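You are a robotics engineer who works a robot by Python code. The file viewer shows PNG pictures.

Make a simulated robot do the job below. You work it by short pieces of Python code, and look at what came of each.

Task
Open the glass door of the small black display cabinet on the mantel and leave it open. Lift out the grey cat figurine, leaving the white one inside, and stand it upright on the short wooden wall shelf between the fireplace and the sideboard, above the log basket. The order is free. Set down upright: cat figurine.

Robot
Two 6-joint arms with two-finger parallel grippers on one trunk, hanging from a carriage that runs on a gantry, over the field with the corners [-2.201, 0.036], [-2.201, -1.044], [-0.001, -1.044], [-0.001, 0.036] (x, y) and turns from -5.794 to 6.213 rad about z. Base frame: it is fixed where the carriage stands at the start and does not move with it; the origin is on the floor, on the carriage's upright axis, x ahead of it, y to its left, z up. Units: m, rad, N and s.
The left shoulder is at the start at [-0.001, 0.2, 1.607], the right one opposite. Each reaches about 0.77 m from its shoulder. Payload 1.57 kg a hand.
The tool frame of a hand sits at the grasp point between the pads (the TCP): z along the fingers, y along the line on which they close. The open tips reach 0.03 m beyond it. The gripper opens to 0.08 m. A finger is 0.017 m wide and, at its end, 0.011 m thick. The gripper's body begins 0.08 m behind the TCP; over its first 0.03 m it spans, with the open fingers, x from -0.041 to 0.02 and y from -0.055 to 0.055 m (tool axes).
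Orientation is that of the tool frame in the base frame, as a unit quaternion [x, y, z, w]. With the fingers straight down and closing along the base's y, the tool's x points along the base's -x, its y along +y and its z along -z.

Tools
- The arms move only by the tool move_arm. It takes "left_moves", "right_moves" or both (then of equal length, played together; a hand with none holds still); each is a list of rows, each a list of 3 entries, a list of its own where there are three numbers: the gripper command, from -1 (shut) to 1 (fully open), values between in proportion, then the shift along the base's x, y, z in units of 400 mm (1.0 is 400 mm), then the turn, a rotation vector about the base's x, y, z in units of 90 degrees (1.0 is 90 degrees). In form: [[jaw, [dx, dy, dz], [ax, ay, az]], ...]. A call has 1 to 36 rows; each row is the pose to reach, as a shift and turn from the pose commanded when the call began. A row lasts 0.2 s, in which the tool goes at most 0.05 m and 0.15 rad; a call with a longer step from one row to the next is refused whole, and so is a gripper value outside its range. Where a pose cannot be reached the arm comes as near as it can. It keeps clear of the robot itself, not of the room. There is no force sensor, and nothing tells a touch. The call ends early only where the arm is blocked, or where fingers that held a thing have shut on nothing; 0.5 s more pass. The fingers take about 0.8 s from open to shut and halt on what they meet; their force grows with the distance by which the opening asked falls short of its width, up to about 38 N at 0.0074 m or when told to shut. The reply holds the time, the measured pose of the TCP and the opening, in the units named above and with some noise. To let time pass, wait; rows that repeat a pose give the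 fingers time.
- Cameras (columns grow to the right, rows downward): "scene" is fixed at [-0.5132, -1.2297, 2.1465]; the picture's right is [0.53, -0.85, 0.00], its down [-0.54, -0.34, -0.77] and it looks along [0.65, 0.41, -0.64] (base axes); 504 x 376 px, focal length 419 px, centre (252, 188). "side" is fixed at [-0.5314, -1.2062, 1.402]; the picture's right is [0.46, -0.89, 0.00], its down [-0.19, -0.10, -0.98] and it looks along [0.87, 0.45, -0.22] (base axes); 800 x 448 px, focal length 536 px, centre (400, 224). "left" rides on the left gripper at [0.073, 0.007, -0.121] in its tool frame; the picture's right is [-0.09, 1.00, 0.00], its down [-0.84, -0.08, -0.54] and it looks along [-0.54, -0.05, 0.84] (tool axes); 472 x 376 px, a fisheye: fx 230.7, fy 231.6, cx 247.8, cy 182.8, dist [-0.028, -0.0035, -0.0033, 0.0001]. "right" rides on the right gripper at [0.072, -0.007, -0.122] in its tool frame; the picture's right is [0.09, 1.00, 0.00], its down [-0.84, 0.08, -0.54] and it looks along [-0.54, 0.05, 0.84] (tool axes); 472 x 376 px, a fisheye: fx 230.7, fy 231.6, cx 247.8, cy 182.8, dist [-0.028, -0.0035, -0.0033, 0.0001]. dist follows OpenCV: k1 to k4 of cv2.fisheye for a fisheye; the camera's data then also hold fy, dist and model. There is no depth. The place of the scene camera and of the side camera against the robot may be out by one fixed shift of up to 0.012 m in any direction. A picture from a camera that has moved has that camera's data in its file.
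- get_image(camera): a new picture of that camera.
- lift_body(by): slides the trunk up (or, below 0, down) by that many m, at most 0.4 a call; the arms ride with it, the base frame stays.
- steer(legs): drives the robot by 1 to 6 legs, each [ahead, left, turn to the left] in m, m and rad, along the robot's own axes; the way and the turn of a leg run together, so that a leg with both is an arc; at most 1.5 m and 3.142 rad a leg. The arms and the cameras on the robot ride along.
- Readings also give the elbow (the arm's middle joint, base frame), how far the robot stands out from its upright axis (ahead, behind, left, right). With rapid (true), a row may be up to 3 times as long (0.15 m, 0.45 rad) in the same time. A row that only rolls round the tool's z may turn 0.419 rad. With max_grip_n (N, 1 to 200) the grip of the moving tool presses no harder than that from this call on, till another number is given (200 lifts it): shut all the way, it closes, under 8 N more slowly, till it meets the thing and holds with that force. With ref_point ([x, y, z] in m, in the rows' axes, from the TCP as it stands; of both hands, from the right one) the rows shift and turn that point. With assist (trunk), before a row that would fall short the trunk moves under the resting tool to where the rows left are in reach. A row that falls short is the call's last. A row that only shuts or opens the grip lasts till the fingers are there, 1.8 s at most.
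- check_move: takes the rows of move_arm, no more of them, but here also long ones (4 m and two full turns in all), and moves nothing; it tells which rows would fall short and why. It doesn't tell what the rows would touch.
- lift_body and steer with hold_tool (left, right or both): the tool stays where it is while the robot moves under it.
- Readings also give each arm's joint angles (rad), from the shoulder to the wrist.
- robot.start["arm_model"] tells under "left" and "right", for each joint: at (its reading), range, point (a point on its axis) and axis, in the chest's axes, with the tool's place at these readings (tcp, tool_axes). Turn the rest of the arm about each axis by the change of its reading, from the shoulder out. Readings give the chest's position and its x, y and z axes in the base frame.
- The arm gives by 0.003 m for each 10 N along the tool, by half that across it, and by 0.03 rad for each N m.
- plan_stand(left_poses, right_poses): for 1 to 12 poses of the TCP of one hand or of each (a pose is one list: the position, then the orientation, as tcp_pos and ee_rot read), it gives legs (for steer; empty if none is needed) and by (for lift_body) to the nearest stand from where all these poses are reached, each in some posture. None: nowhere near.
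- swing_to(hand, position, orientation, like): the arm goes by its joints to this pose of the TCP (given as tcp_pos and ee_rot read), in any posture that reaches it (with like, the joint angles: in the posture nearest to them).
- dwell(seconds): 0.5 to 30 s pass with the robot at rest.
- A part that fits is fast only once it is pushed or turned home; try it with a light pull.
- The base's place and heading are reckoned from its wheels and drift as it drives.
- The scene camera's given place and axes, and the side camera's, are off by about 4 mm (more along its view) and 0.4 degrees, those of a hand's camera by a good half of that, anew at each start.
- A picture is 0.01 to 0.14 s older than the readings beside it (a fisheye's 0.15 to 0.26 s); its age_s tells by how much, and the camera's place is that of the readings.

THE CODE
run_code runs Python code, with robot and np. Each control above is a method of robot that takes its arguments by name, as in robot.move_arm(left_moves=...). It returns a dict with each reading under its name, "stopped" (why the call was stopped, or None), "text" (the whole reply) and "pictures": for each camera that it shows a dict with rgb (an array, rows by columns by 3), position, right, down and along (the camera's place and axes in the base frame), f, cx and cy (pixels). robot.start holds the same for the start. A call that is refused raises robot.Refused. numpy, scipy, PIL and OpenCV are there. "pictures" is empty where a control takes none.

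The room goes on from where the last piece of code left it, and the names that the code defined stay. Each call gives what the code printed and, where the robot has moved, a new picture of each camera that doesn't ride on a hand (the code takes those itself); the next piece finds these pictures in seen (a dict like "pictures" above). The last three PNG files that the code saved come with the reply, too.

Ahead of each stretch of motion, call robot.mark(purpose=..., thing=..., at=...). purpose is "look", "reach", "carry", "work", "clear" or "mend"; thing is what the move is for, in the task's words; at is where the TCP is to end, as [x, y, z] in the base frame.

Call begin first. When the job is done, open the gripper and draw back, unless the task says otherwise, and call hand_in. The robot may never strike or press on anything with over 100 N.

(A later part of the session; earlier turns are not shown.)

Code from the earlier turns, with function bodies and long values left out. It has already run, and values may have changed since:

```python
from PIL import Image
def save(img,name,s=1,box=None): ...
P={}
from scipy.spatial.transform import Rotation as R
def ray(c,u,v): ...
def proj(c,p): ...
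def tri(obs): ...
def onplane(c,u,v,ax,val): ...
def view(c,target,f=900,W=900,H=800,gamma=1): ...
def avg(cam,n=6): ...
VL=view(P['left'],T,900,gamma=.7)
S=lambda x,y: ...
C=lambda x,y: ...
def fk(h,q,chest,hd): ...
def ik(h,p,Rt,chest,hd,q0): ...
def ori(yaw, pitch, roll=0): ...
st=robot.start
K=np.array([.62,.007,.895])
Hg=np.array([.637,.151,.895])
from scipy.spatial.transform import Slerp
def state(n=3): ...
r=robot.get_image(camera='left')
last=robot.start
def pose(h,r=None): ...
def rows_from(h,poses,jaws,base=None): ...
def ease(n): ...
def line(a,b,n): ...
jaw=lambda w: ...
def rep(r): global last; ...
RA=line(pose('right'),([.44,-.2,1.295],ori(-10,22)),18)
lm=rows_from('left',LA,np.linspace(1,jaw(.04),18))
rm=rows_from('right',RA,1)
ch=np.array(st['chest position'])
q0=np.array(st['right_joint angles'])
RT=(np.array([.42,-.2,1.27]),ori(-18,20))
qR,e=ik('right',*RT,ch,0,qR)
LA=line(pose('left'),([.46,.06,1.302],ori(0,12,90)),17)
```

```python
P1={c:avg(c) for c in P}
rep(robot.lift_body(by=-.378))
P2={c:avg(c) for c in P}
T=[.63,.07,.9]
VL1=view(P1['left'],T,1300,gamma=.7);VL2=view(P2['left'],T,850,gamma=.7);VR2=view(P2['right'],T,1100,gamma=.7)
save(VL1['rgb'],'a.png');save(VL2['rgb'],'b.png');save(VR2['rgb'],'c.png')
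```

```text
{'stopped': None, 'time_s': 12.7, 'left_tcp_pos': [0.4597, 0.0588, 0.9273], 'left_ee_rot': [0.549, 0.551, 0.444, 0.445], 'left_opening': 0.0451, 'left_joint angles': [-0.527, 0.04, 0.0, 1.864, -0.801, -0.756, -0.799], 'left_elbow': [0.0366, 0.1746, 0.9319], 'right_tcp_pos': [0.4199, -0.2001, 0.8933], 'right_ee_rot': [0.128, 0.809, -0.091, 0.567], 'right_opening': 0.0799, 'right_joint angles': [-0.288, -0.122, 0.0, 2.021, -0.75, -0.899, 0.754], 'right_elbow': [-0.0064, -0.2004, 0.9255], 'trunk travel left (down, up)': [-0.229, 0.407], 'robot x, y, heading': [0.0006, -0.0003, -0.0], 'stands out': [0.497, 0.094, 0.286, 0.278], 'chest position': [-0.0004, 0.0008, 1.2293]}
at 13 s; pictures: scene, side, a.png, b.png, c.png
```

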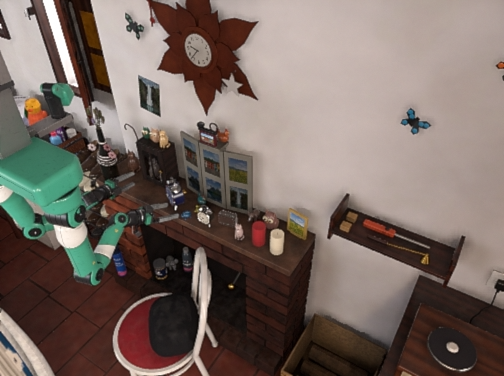

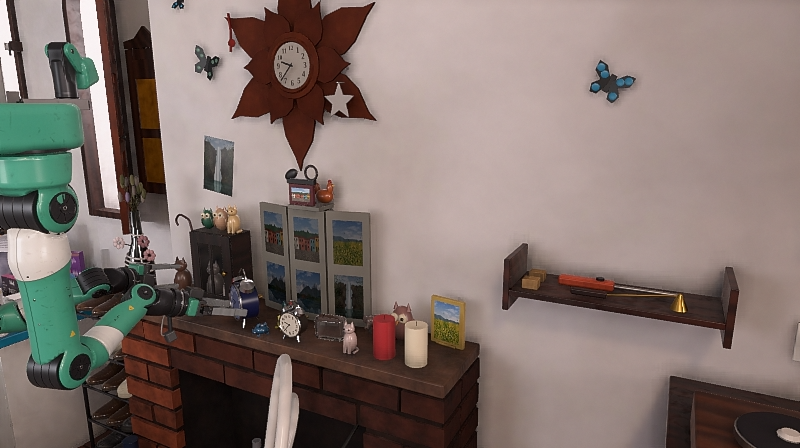

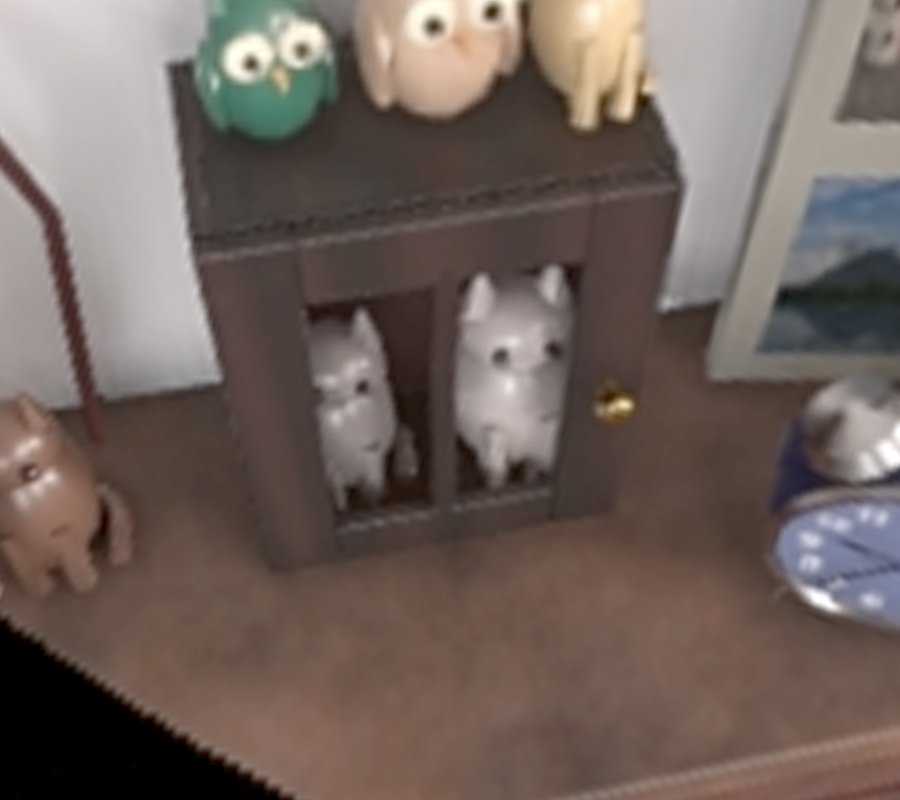

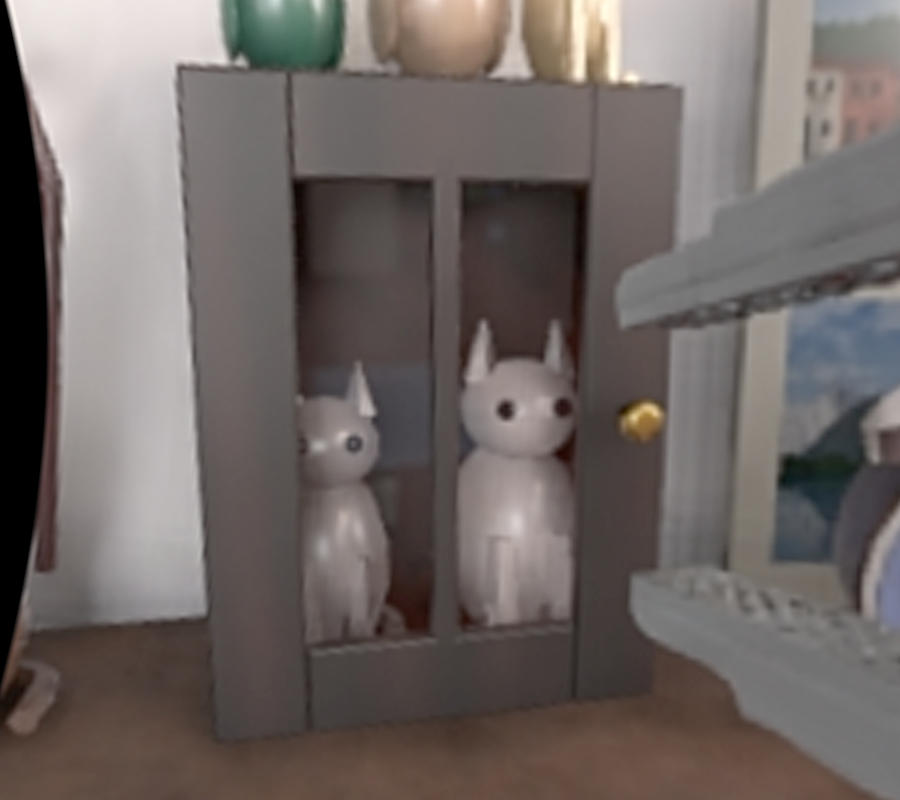

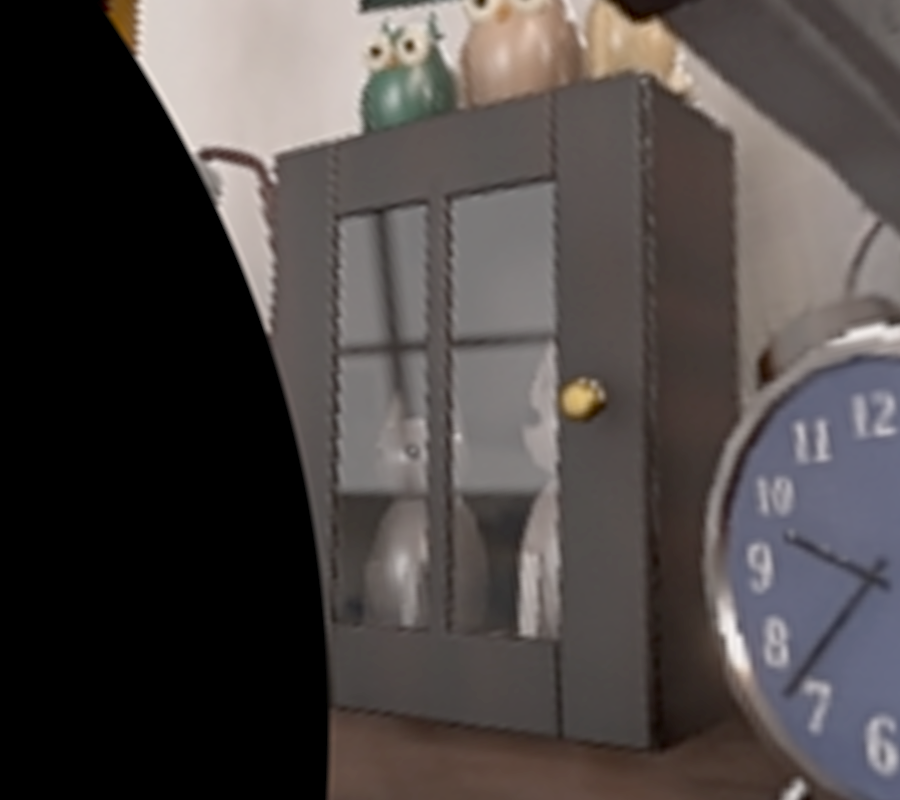

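```python
print('knob',tri([(VL1,615,404),(VL2,642,421),(VR2,581,399)]))
print('knob L',tri([(VL1,615,404),(VL2,642,421)]))
print('TL',tri([(VL1,197,259),(VL2,178,68),(VR2,275,156),(VL,301,228)]))
print('TR',tri([(VL1,683,187),(VL2,683,88),(VR2,640,74)]))
print('BL',tri([(VL1,272,571),(VL2,218,741),(VL,321,643)]))
print('BR',tri([(VL1,611,511),(VL2,652,692),(VR2,648,749)]))
print('glass TL',tri([(VL1,306,304),(VL2,294,177),(VR2,335,215)]))
print('glass TR',tri([(VL1,584,265),(VL2,591,181),(VR2,556,181)]))
print('glass BR',tri([(VL1,553,492),(VL2,576,627),(VR2,559,641)]))
print('grey ear',tri([(VL1,361,308),(VL2,358,362),(VL,400,390)]))
print('grey eye',tri([(VL1,363,386),(VL2,353,443),(VR2,412,452)]))
print('white earL',tri([(VL1,481,272),(VL2,484,319)]),'earR',tri([(VL1,553,266),(VL2,556,319)]))
print('white eyeL',tri([(VL1,501,356),(VL2,505,410)]),'eyeR',tri([(VL1,553,349),(VL2,563,406)]))
for u,v in[(197,259),(194,240),(167,64),(683,187),(679,168)]: print(onplane(VL1,u,v,2,1.014))
```

```text
knob (array([0.6147, 0.0048, 0.8952]), [array([-0.4,  5.1]), array([-2.7, -6.9]), array([4.4, 3.4])])
knob L (array([0.619 , 0.0023, 0.8916]), [array([1.6, 0.3]), array([-1.9, -0.1])])
TL (array([0.6265, 0.1543, 1.0106]), [array([1.2, 4.7]), array([  3.5, -11. ]), array([ 7.7, -5.2]), array([-8.3,  9.6])])
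TR (array([ 0.6273, -0.0113,  1.008 ]), [array([1.4, 1.3]), array([-1.7, -2.2]), array([0.9, 1.5])])
BL (array([0.6297, 0.1542, 0.7815]), [array([3.7, 0.9]), array([ 3.8, -8.9]), array([-4.9,  4.9])])
BR (array([ 0.6272, -0.0104,  0.7805]), [array([1.8, 1.9]), array([-3. , -4.4]), array([0.1, 3.1])])
glass TL (array([0.627 , 0.1225, 0.9775]), [array([-1.3,  5.3]), array([-2.3, -5.8]), array([4.9, 1.8])])
glass TR (array([0.6265, 0.0214, 0.9759]), [array([0.5, 0.9]), array([-1., -1.]), array([0.8, 0.4])])
glass BR (array([0.6263, 0.0219, 0.8125]), [array([0.3, 1.9]), array([-0.8, -5.6]), array([-0.1,  4.2])])
grey ear (array([0.6759, 0.0959, 0.9101]), [array([ 4.7, -0.4]), array([ 4. , -6.4]), array([-6. ,  4.7])])
grey eye (array([0.6544, 0.1031, 0.8815]), [array([-1.5,  5.3]), array([-2.1, -3.7]), array([5.2, 0.3])])
white earL (array([0.6732, 0.0472, 0.9239]), [array([1.2, 0. ]), array([-1.3, -0. ])]) earR (array([0.6703, 0.0176, 0.9236]), [array([1. , 0.1]), array([-1., -0.])])
white eyeL (array([0.6538, 0.0429, 0.8903]), [array([-0.1, -0. ]), array([0.2, 0. ])]) eyeR (array([0.6519, 0.0203, 0.8913]), [array([0.9, 0.1]), array([-1., -0.])])
[0.6257 0.1543 1.014 ]
[0.6339 0.1544 1.014 ]
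[0.7196 0.1553 1.014 ]
[ 0.6227 -0.0084  1.014 ]
[ 0.6313 -0.0098  1.014 ]
at 13 s; pictures: none, as the robot has not moved
```

```python
K=np.array([.616,.004,.894])
o0=ori(-5,5,90)
G=K-o0.apply([-.0015,0,.024])
robot.mark(purpose='reach',thing='knob of the glass door',at=G.tolist())
LA=line(pose('left'),(G-o0.apply([0,0,.02]),o0),8)
q=last['left_joint angles'];ch=np.array(last['chest position'])
for p,o in LA+[(G,o0)]:
    q,e=ik('left',p,o,ch,0,q);print(q.round(2),round(e,4))
rep(robot.move_arm(left_moves=rows_from('left',LA,np.linspace(jaw(.045),jaw(.034),8))))
P3={c:avg(c) for c in ['left','right']}
VL3=view(P3['left'],K,1400,gamma=.8);VR3=view(P3['right'],K,2500,gamma=.8)
from PIL import ImageDraw
def draw(V,pts,name,lines=()):
    im=Image.fromarray(V['rgb']);d=ImageDraw.Draw(im)
    for p in pts:
        u,v=proj(V,p);d.ellipse([u-3,v-3,u+3,v+3],outline='red')
    for L in lines:
        d.line([tuple(proj(V,p)) for p in L],fill='lime')
    im.save(name)
def pads(h):
    p,o=pose(h);w=last[h+'_opening']/2
    return [[p+o.apply(x) for x in([.0085,s*w,0],[.0085,s*w,.03],[-.0085,s*w,.03],[-.0085,s*w,0])] for s in(1,-1)]
draw(VL3,[K],'a.png',pads('left'));draw(VR3,[K],'b.png',pads('left'))
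```

```text
[-0.52  0.07  0.    1.82 -0.82 -0.72 -0.78] 0.0
[-0.51  0.11  0.    1.74 -0.85 -0.67 -0.74] 0.0
[-0.5   0.15  0.    1.64 -0.9  -0.61 -0.69] 0.0
[-0.49  0.21  0.    1.53 -0.97 -0.54 -0.61] 0.0
[-0.48  0.27  0.    1.4  -1.07 -0.48 -0.49] 0.0
[-0.47  0.33  0.    1.28 -1.21 -0.43 -0.34] 0.0
[-0.46  0.39  0.    1.16 -1.37 -0.39 -0.17] 0.0
[-0.46  0.43  0.    1.06 -1.52 -0.37 -0.02] 0.0
[-0.44  0.52  0.    0.9  -1.72 -0.35  0.2 ] 0.0
{'stopped': None, 'time_s': 15.0, 'left_tcp_pos': [0.5725, 0.0095, 0.8979], 'left_ee_rot': [0.543, 0.497, 0.458, 0.498], 'left_opening': 0.0355, 'left_joint angles': [-0.454, 0.438, 0.0, 1.045, -1.564, -0.367, 0.023], 'left_elbow': [0.1414, 0.1332, 0.9675], 'right_tcp_pos': [0.4195, -0.2002, 0.891], 'right_ee_rot': [0.128, 0.809, -0.091, 0.567], 'right_opening': 0.0799, 'right_joint angles': [-0.288, -0.122, 0.0, 2.019, -0.75, -0.897, 0.756], 'right_elbow': [-0.0064, -0.2004, 0.9255], "left joints allow a turn about the tool's z of": [2.967, -2.967], 'trunk travel left (down, up)': [-0.229, 0.407], 'robot x, y, heading': [0.0006, -0.0003, -0.0], 'stands out': [0.607, 0.094, 0.284, 0.278], 'chest position': [-0.0004, 0.0008, 1.2293]}
at 15 s; pictures: scene, side, a.png, b.png
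```

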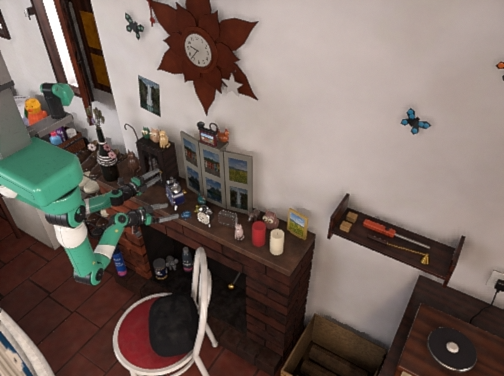

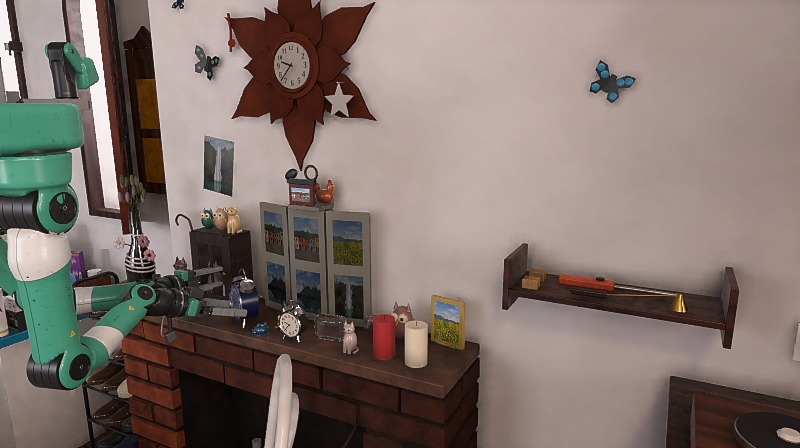

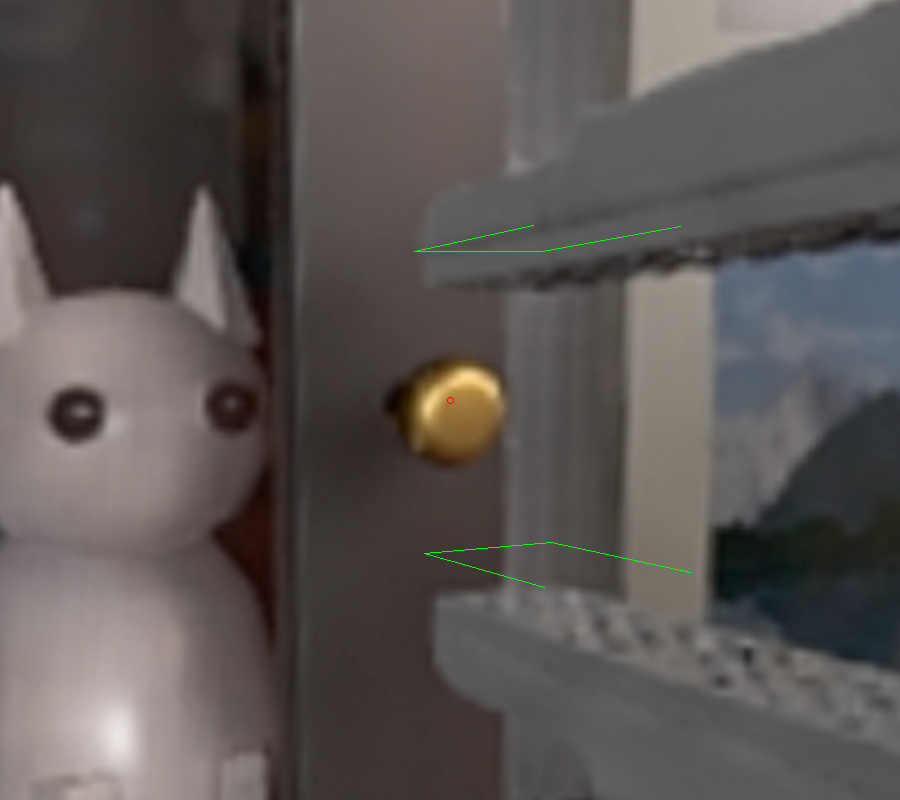

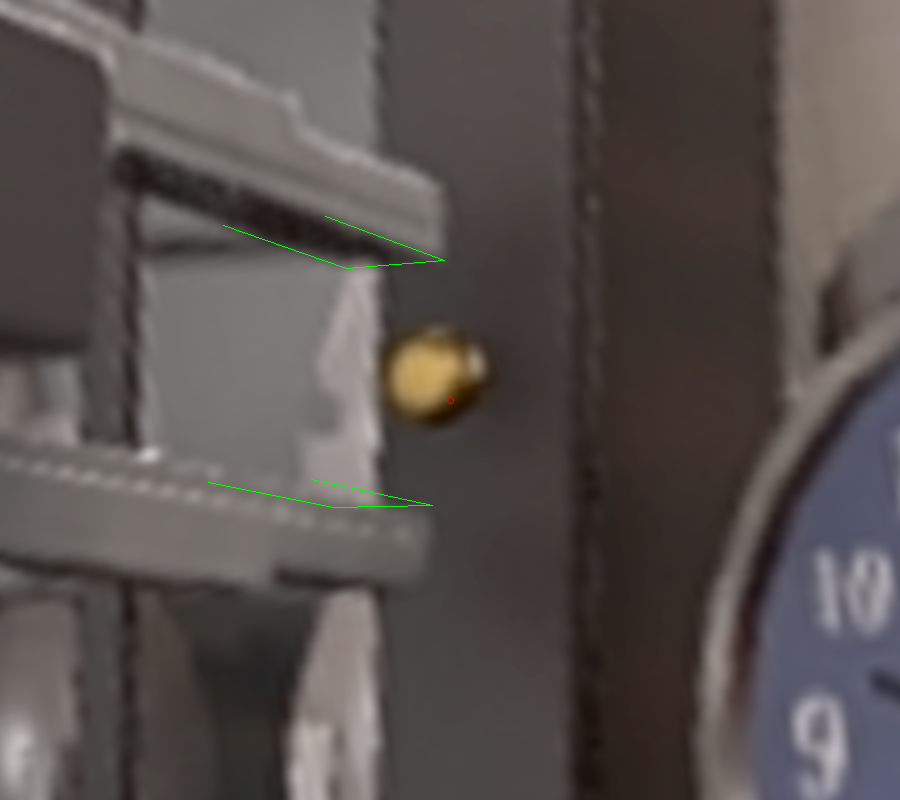

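```python
def sh(V,d):
    V=dict(V);V['position']=np.array(V['position'])+d;return V
up=np.array([0.0005,0.0005,.0045])
print('knob',tri([(sh(VL3,up),452,411),(VR3,434,376)]))
print('knob all',tri([(sh(VL3,up),452,411),(VR3,434,376),(sh(VL1,up),615,404),(sh(VL2,up),642,421)]))
print('knob face',tri([(sh(VL3,up),464,411),(VR3,420,376)]))
print('TL',tri([(sh(VL1,up),197,259),(sh(VL2,up),178,68),(VR2,275,156),(sh(VL,[0,.0045,0]),301,228)]))
print('TR',tri([(sh(VL1,up),683,187),(sh(VL2,up),683,88),(VR2,640,74)]))
print('edge',tri([(sh(VL3,up),507,405),(VR3,574,378)]))
p,o=pose('left');k=tri([(sh(VL3,up),452,411),(VR3,434,376)])[0];print(o.inv().apply(k-p))
```

```text
knob (array([0.6139, 0.0056, 0.8974]), [array([ 0.1, -0.4]), array([-0.1,  0.4])])
knob all (array([0.6164, 0.0047, 0.8976]), [array([-3. , -4.2]), array([12.8,  0.1]), array([-0.4,  5.3]), array([-2.9, -2.1])])
knob face (array([0.6103, 0.006 , 0.8975]), [array([-0.4,  2.1]), array([ 0.3, -1.8])])
TL (array([0.6288, 0.1563, 1.0125]), [array([-2.4,  6.5]), array([-0.3, -0.9]), array([ 8. , -7.3]), array([-3.7,  4.7])])
TR (array([ 0.6291, -0.011 ,  1.0109]), [array([0. , 1.7]), array([-3.2,  3.4]), array([ 2.2, -4.8])])
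edge (array([ 0.6273, -0.011 ,  0.8968]), [array([ 1. , -5.5]), array([-1. ,  5.2])])
[-0.0003  0.003   0.0415]
at 15 s; pictures: none, as the robot has not moved
```

```python
K=np.array([.6145,.0053,.8975])
kt=np.array([-.001,0,.023])
G=K-o0.apply(kt)
robot.mark(purpose='reach',thing='knob of the glass door',at=G.tolist())
LA=line(pose('left'),(G,o0),4)+[(G,o0)]
rep(robot.move_arm(left_moves=rows_from('left',LA,[jaw(.034),jaw(.031),jaw(.028),jaw(.025),-1]),max_grip_n=10))
P4={c:avg(c) for c in ['left','right']}
VL4=view(P4['left'],K,1400,gamma=.8);VR4=view(P4['right'],K,2500,gamma=.8)
draw(VL4,[K],'a.png',pads('left'));draw(VR4,[K],'b.png',pads('left'))
```

```text
{'stopped': None, 'time_s': 17.3, 'left_tcp_pos': [0.5916, 0.0076, 0.8991], 'left_ee_rot': [0.544, 0.497, 0.454, 0.501], 'left_opening': 0.0137, 'left_joint angles': [-0.431, 0.518, 0.0, 0.916, -1.703, -0.34, 0.173], 'left_elbow': [0.1592, 0.1239, 0.9846], 'right_tcp_pos': [0.42, -0.2, 0.8909], 'right_ee_rot': [0.127, 0.809, -0.09, 0.567], 'right_opening': 0.0799, 'right_joint angles': [-0.288, -0.122, 0.0, 2.019, -0.75, -0.897, 0.756], 'right_elbow': [-0.0064, -0.2004, 0.9255], "left joints allow a turn about the tool's z of": [3.142, -2.793], 'trunk travel left (down, up)': [-0.229, 0.407], 'robot x, y, heading': [0.0006, -0.0003, -0.0], 'stands out': [0.626, 0.094, 0.283, 0.278], 'chest position': [-0.0001, 0.001, 1.2293]}
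at 17 s; pictures: scene, side, a.png, b.png
```

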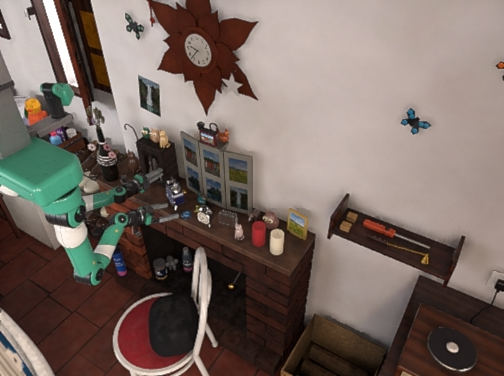

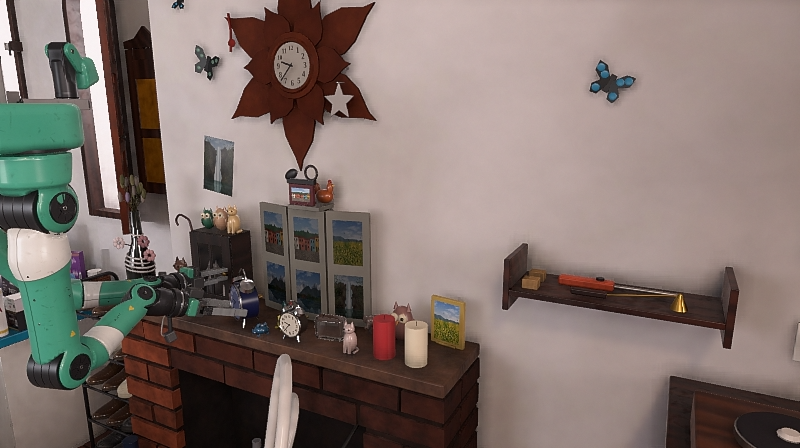

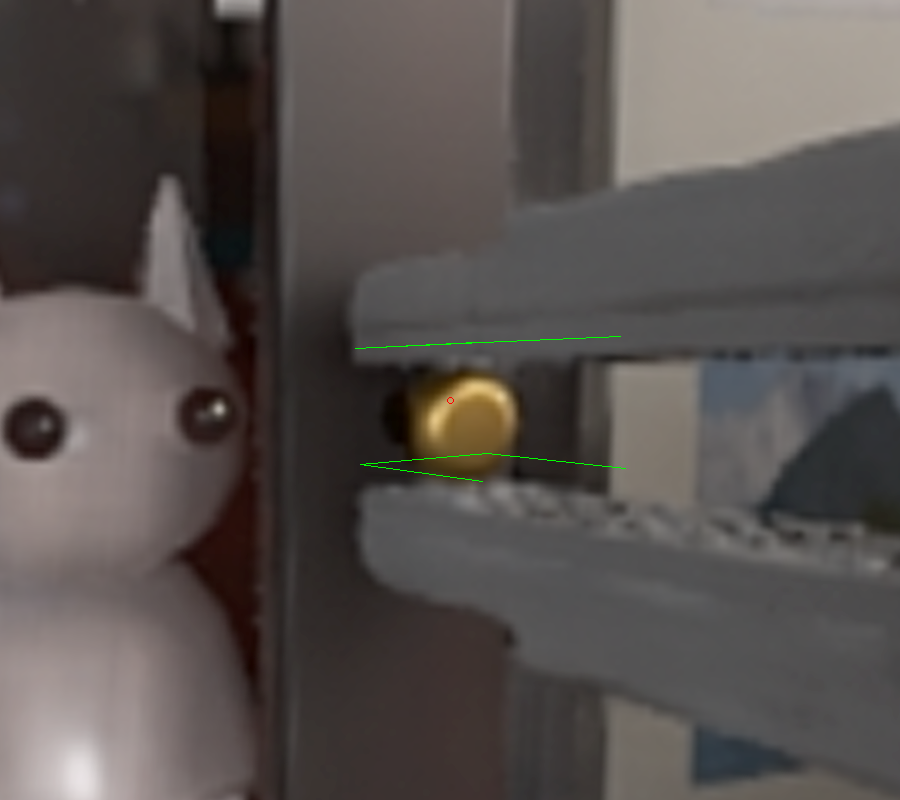

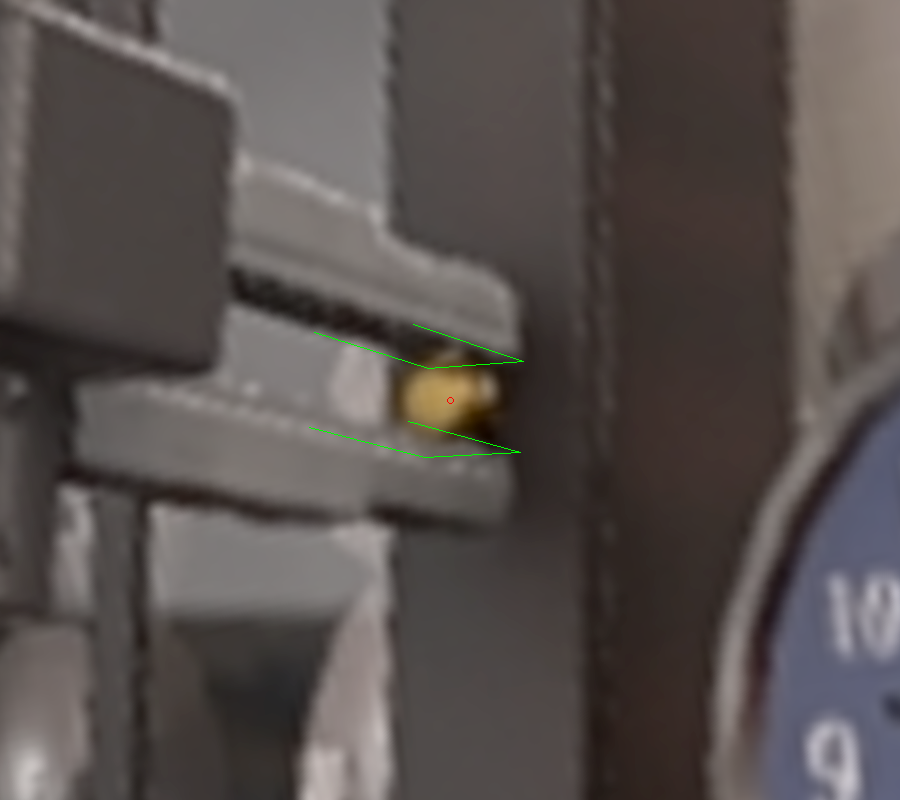

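```python
Hg=np.array([.633,.153,K[2]])
def door_pose(th):
    o=ori(-5-.19*th,np.interp(th,[0,35,70,105],[5,10,10,7]),90)
    k=Hg+R.from_euler('z',-th,degrees=True).apply(K-Hg)
    return k-o.apply(kt),o
q=last['left_joint angles']
for th in range(0,111,10):
    q,e=ik('left',*door_pose(th),ch,0,q);print(th,q.round(2),round(e,4))
robot.mark(purpose='work',thing='glass door of the display cabinet',at=door_pose(103)[0].tolist())
LA=[door_pose(40*s) for s in ease(12)]
rep(robot.move_arm(left_moves=rows_from('left',LA,-1,base=door_pose(0))))
P5={c:avg(c) for c in ['left','right']}
p,o=pose('left');k=p+o.apply(kt)
VL5=view(P5['left'],k,1400,gamma=.8);VR5=view(P5['right'],[.6,.06,.9],1100,gamma=.7)
draw(VL5,[k],'a.png',pads('left'));draw(VR5,[k],'b.png',pads('left'))
```

```text
0 [-0.44  0.51  0.    0.93 -1.66 -0.35  0.13] 0.0
10 [-0.43  0.39  0.    1.17 -1.25 -0.33 -0.3 ] 0.0
20 [-0.41  0.28  0.    1.37 -0.89 -0.33 -0.68] 0.0
30 [-0.38  0.18  0.    1.53 -0.56 -0.36 -1.01] 0.0
40 [-0.32  0.1   0.    1.65 -0.27 -0.37 -1.3 ] 0.0
50 [-0.24  0.03  0.    1.73  0.04 -0.37 -1.61] 0.0
60 [-0.13 -0.02  0.    1.79  0.39 -0.41 -1.96] 0.0
70 [-0.01 -0.05  0.    1.82  0.69 -0.49 -2.26] 0.0
80 [ 0.12 -0.04  0.    1.81  0.95 -0.59 -2.51] 0.0
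90 [ 0.24 -0.01  0.    1.76  1.12 -0.7  -2.69] 0.0
100 [ 0.35  0.04  0.    1.67  1.25 -0.81 -2.81] 0.0
110 [ 0.43  0.12  0.    1.57  1.32 -0.91 -2.89] 0.0
{'stopped': None, 'time_s': 20.3, 'left_tcp_pos': [0.4998, 0.0539, 0.9016], 'left_ee_rot': [0.599, 0.475, 0.402, 0.503], 'left_opening': 0.0136, 'left_joint angles': [-0.318, 0.101, 0.0, 1.644, -0.251, -0.358, -1.323], 'left_elbow': [0.0607, 0.1793, 0.9303], 'right_tcp_pos': [0.4194, -0.2016, 0.8924], 'right_ee_rot': [0.127, 0.809, -0.091, 0.567], 'right_opening': 0.0799, 'right_joint angles': [-0.288, -0.122, 0.0, 2.019, -0.75, -0.897, 0.756], 'right_elbow': [-0.0064, -0.2004, 0.9255], "left joints allow a turn about the tool's z of": [1.745, -4.363], 'trunk travel left (down, up)': [-0.229, 0.407], 'robot x, y, heading': [0.0006, -0.0003, -0.0], 'stands out': [0.535, 0.094, 0.279, 0.279], 'chest position': [-0.0021, 0.0001, 1.23]}
at 20 s; pictures: scene, side, a.png, b.png
```

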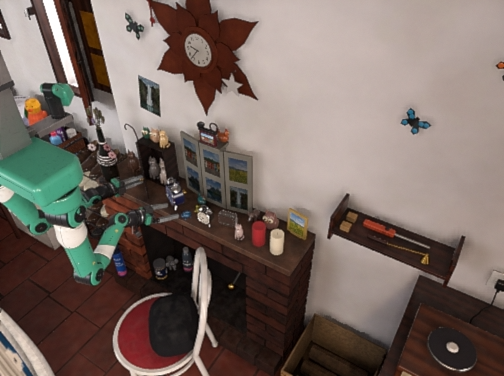

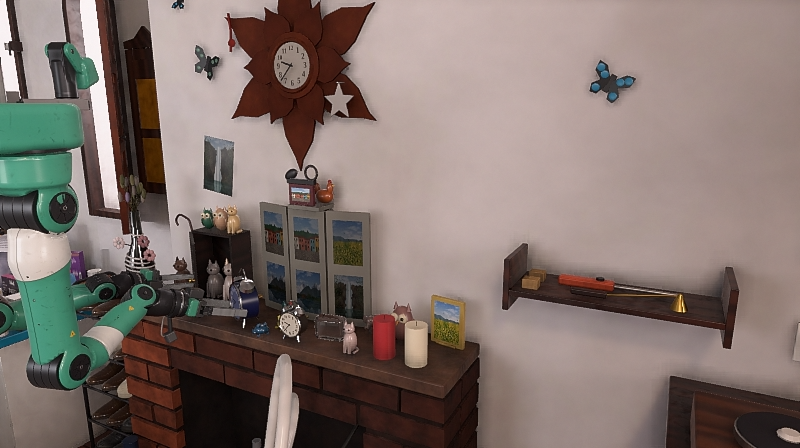

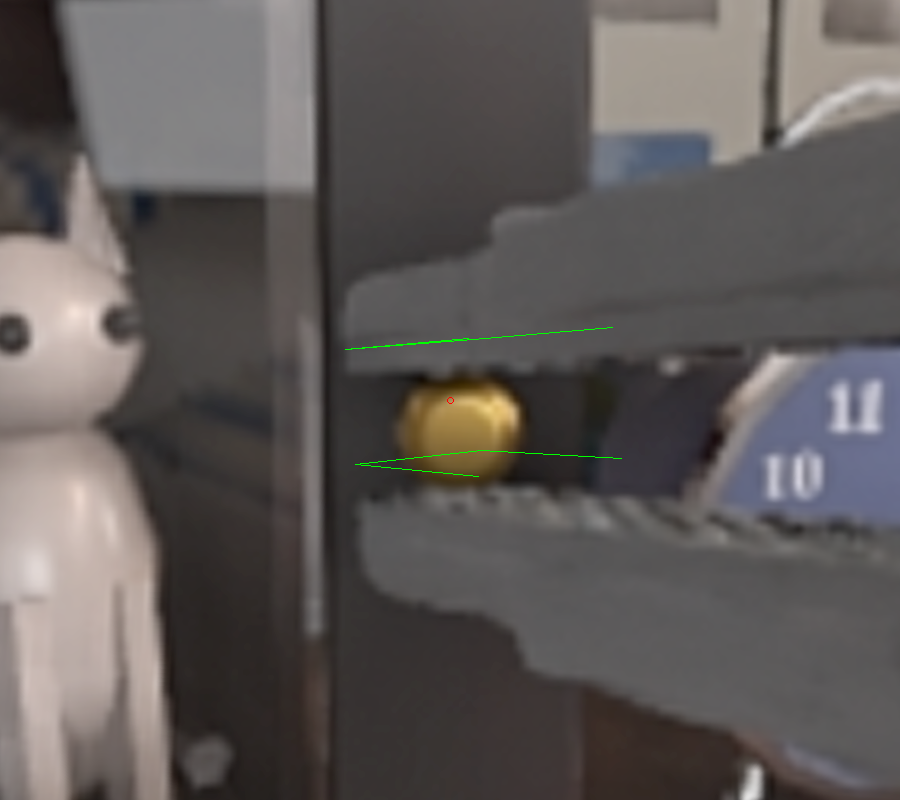

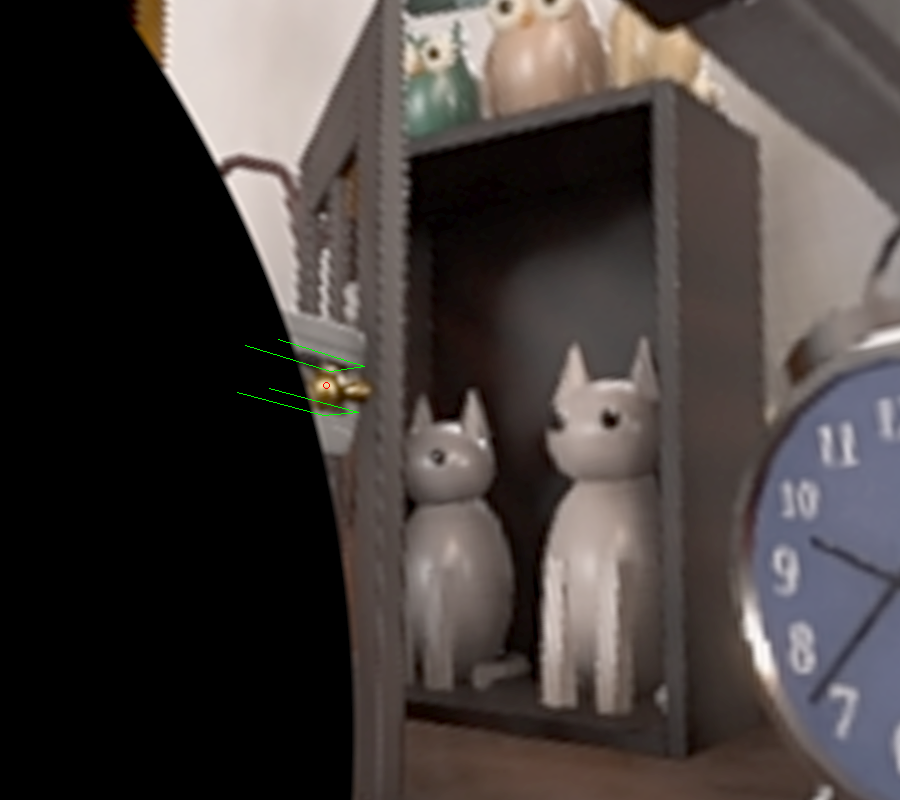

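```python
LA=[door_pose(40+50*s) for s in ease(12)]
rep(robot.move_arm(left_moves=rows_from('left',LA,-1,base=door_pose(40))))
P6={c:avg(c) for c in ['left','right','side']}
p,o=pose('left');k=p+o.apply(kt)
VL6=view(P6['left'],k,1400,gamma=.8);VR6=view(P6['right'],[.66,.08,.88],1500,gamma=.7)
draw(VL6,[k],'a.png',pads('left'));draw(VR6,[k],'b.png',pads('left'))
save(np.rot90(P6['left']['rgb'],1),'c.png',2)
```

```text
{'stopped': None, 'time_s': 23.3, 'left_tcp_pos': [0.4606, 0.1806, 0.8992], 'left_ee_rot': [0.628, 0.421, 0.364, 0.543], 'left_opening': 0.0137, 'left_joint angles': [0.248, -0.017, 0.0, 1.754, 1.138, -0.709, -2.702], 'left_elbow': [0.0254, 0.2059, 0.9265], 'right_tcp_pos': [0.4189, -0.1998, 0.8917], 'right_ee_rot': [0.128, 0.809, -0.091, 0.567], 'right_opening': 0.0799, 'right_joint angles': [-0.288, -0.122, 0.0, 2.019, -0.75, -0.897, 0.756], 'right_elbow': [-0.0064, -0.2004, 0.9255], "left joints allow a turn about the tool's z of": [0.175, -5.585], 'trunk travel left (down, up)': [-0.229, 0.407], 'robot x, y, heading': [0.0006, -0.0003, -0.0], 'stands out': [0.495, 0.094, 0.321, 0.278], 'chest position': [-0.0014, 0.0001, 1.2304]}
at 23 s; pictures: scene, side, a.png, b.png, c.png
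```

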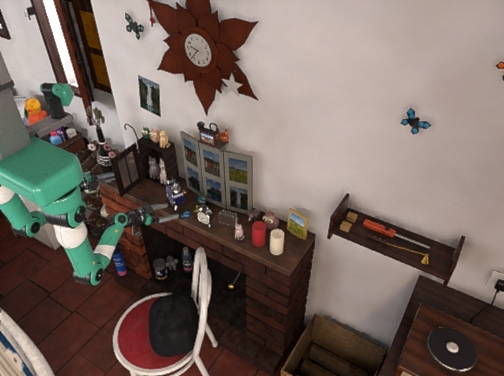

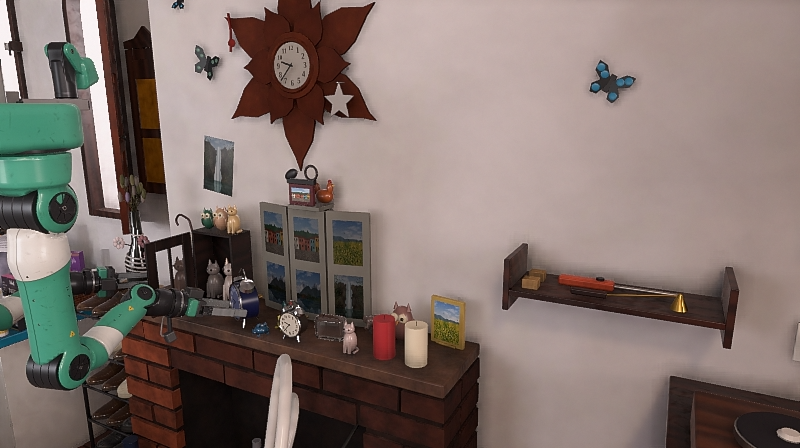

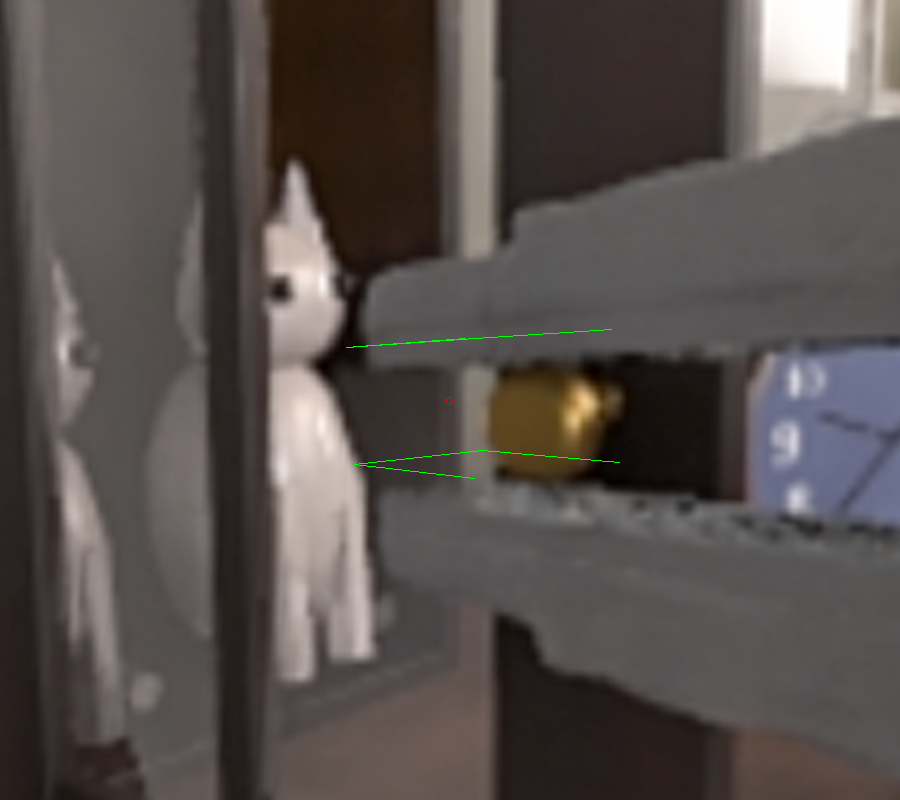

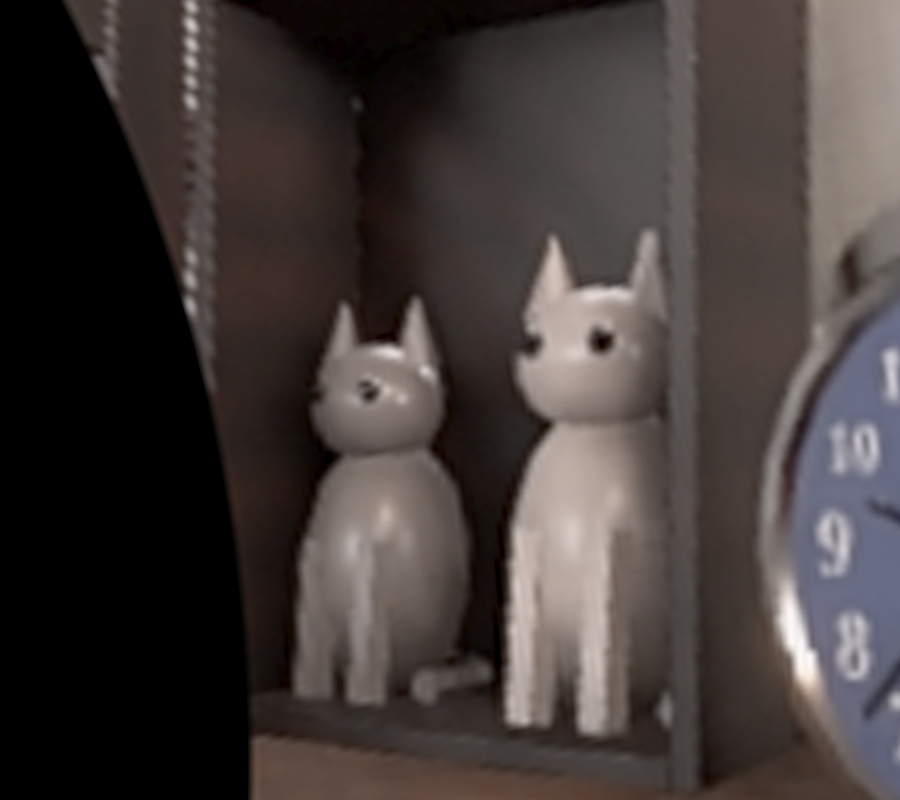

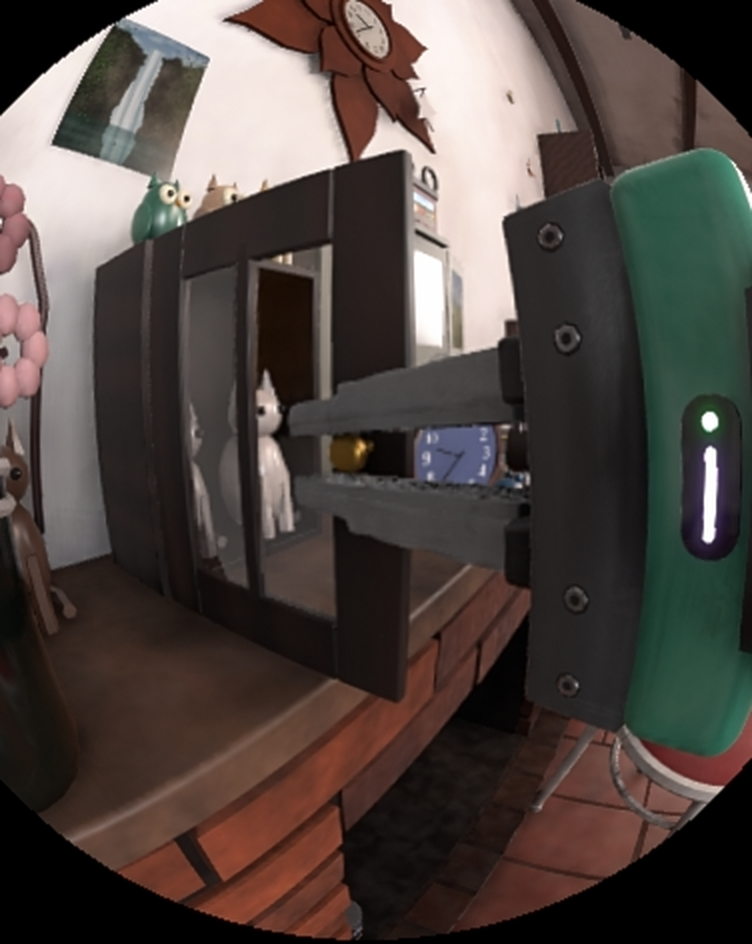

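```python
VD=view(P6['left'],[.53,.155,.9],600,W=900,H=1000,gamma=.6)
def door_lines(H,th,t=.008,w=.166):
    d=R.from_euler('z',-th,degrees=True)
    c=[np.array([.628,.155,0]),np.array([.628,.155-w,0])]
    c=[np.array([H[0],H[1],0])+d.apply(x-np.array([H[0],H[1],0])) for x in c]
    return [[c[0]+[0,0,.784],c[0]+[0,0,1.012],c[1]+[0,0,1.012],c[1]+[0,0,.784],c[0]+[0,0,.784]]]
draw(sh(VD,[.001,.0015,.003]),[],'a.png',door_lines((.628,.155),90))
VS6=view(P6['side'],[.55,.1,.9],3500,gamma=.7);draw(VS6,[],'b.png',door_lines((.628,.155),90))
```

```text
at 23 s; pictures: a.png, b.png
```

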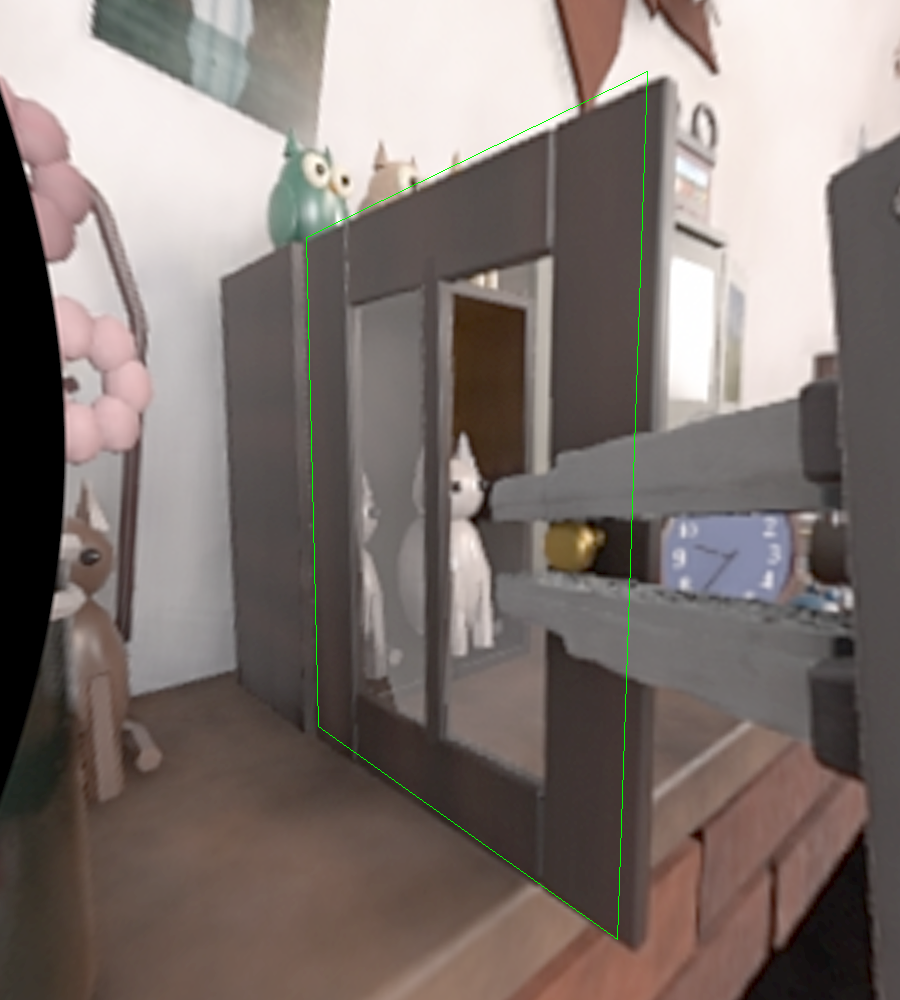

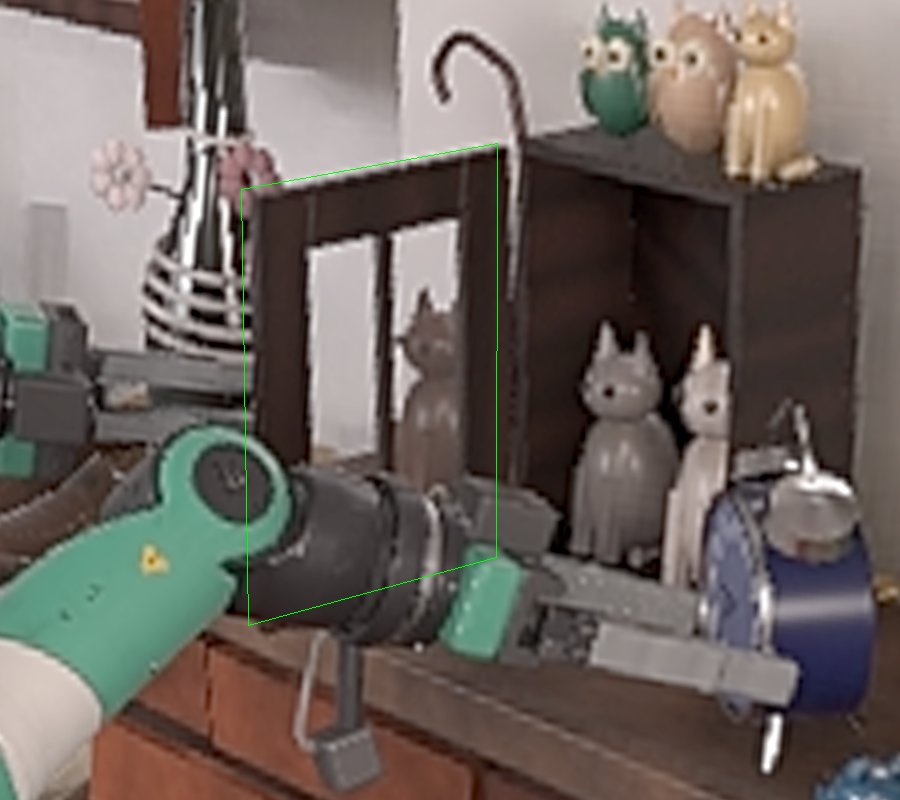

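```python
H2=np.array([.628,.155,K[2]])
b=door_pose(90)
kt2=np.array([-.007,0,.018]);k90=b[0]+b[1].apply(kt2)
def door2(d):
    o=R.from_euler('z',-d*.4,degrees=True)*b[1]
    return H2+R.from_euler('z',-d,degrees=True).apply(k90-H2)-o.apply(kt2),o
q,e=ik('left',*door2(14),ch,0,last['left_joint angles']);print(q,e)
LA=[door2(14*s) for s in ease(7)]
rep(robot.move_arm(left_moves=rows_from('left',LA,-1,base=b)))
P7={c:avg(c) for c in ['left','right','side']}
VD=view(P7['left'],[.53,.175,.9],600,W=900,H=1000,gamma=.6)
draw(sh(VD,[.001,.0015,.003]),[],'a.png',door_lines((.628,.155),102))
VS7=view(P7['side'],[.55,.1,.9],3500,gamma=.7);draw(VS7,[],'b.png',door_lines((.628,.155),102))
```

```text
[ 0.4125  0.1036  0.      1.6158  1.2766 -0.9396 -2.8455] 1.1119393208937751e-07
{'stopped': 'stopped in row 7 (left hand): the held thing left the tool; the commanded pose is now the measured one', 'time_s': 25.2, 'left_tcp_pos': [0.473, 0.2174, 0.899], 'left_ee_rot': [0.647, 0.393, 0.338, 0.56], 'left_opening': 0.0, 'left_joint angles': [0.414, 0.105, 0.0, 1.604, 1.281, -0.937, -2.855], 'left_elbow': [0.0578, 0.2286, 0.9337], 'right_tcp_pos': [0.4204, -0.1992, 0.8916], 'right_ee_rot': [0.128, 0.809, -0.091, 0.567], 'right_opening': 0.0799, 'right_joint angles': [-0.288, -0.122, 0.0, 2.019, -0.75, -0.897, 0.756], 'right_elbow': [-0.0064, -0.2004, 0.9255], "left joints allow a turn about the tool's z of": [0.175, -5.76], 'trunk travel left (down, up)': [-0.229, 0.407], 'robot x, y, heading': [0.0006, -0.0003, -0.0], 'stands out': [0.505, 0.094, 0.376, 0.278], 'chest position': [-0.0013, 0.0006, 1.2308], 'stopped in row 7 (left hand)': 'the held thing left the tool; the commanded pose is now the measured one'}
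at 25 s; pictures: scene, side, a.png, b.png
```

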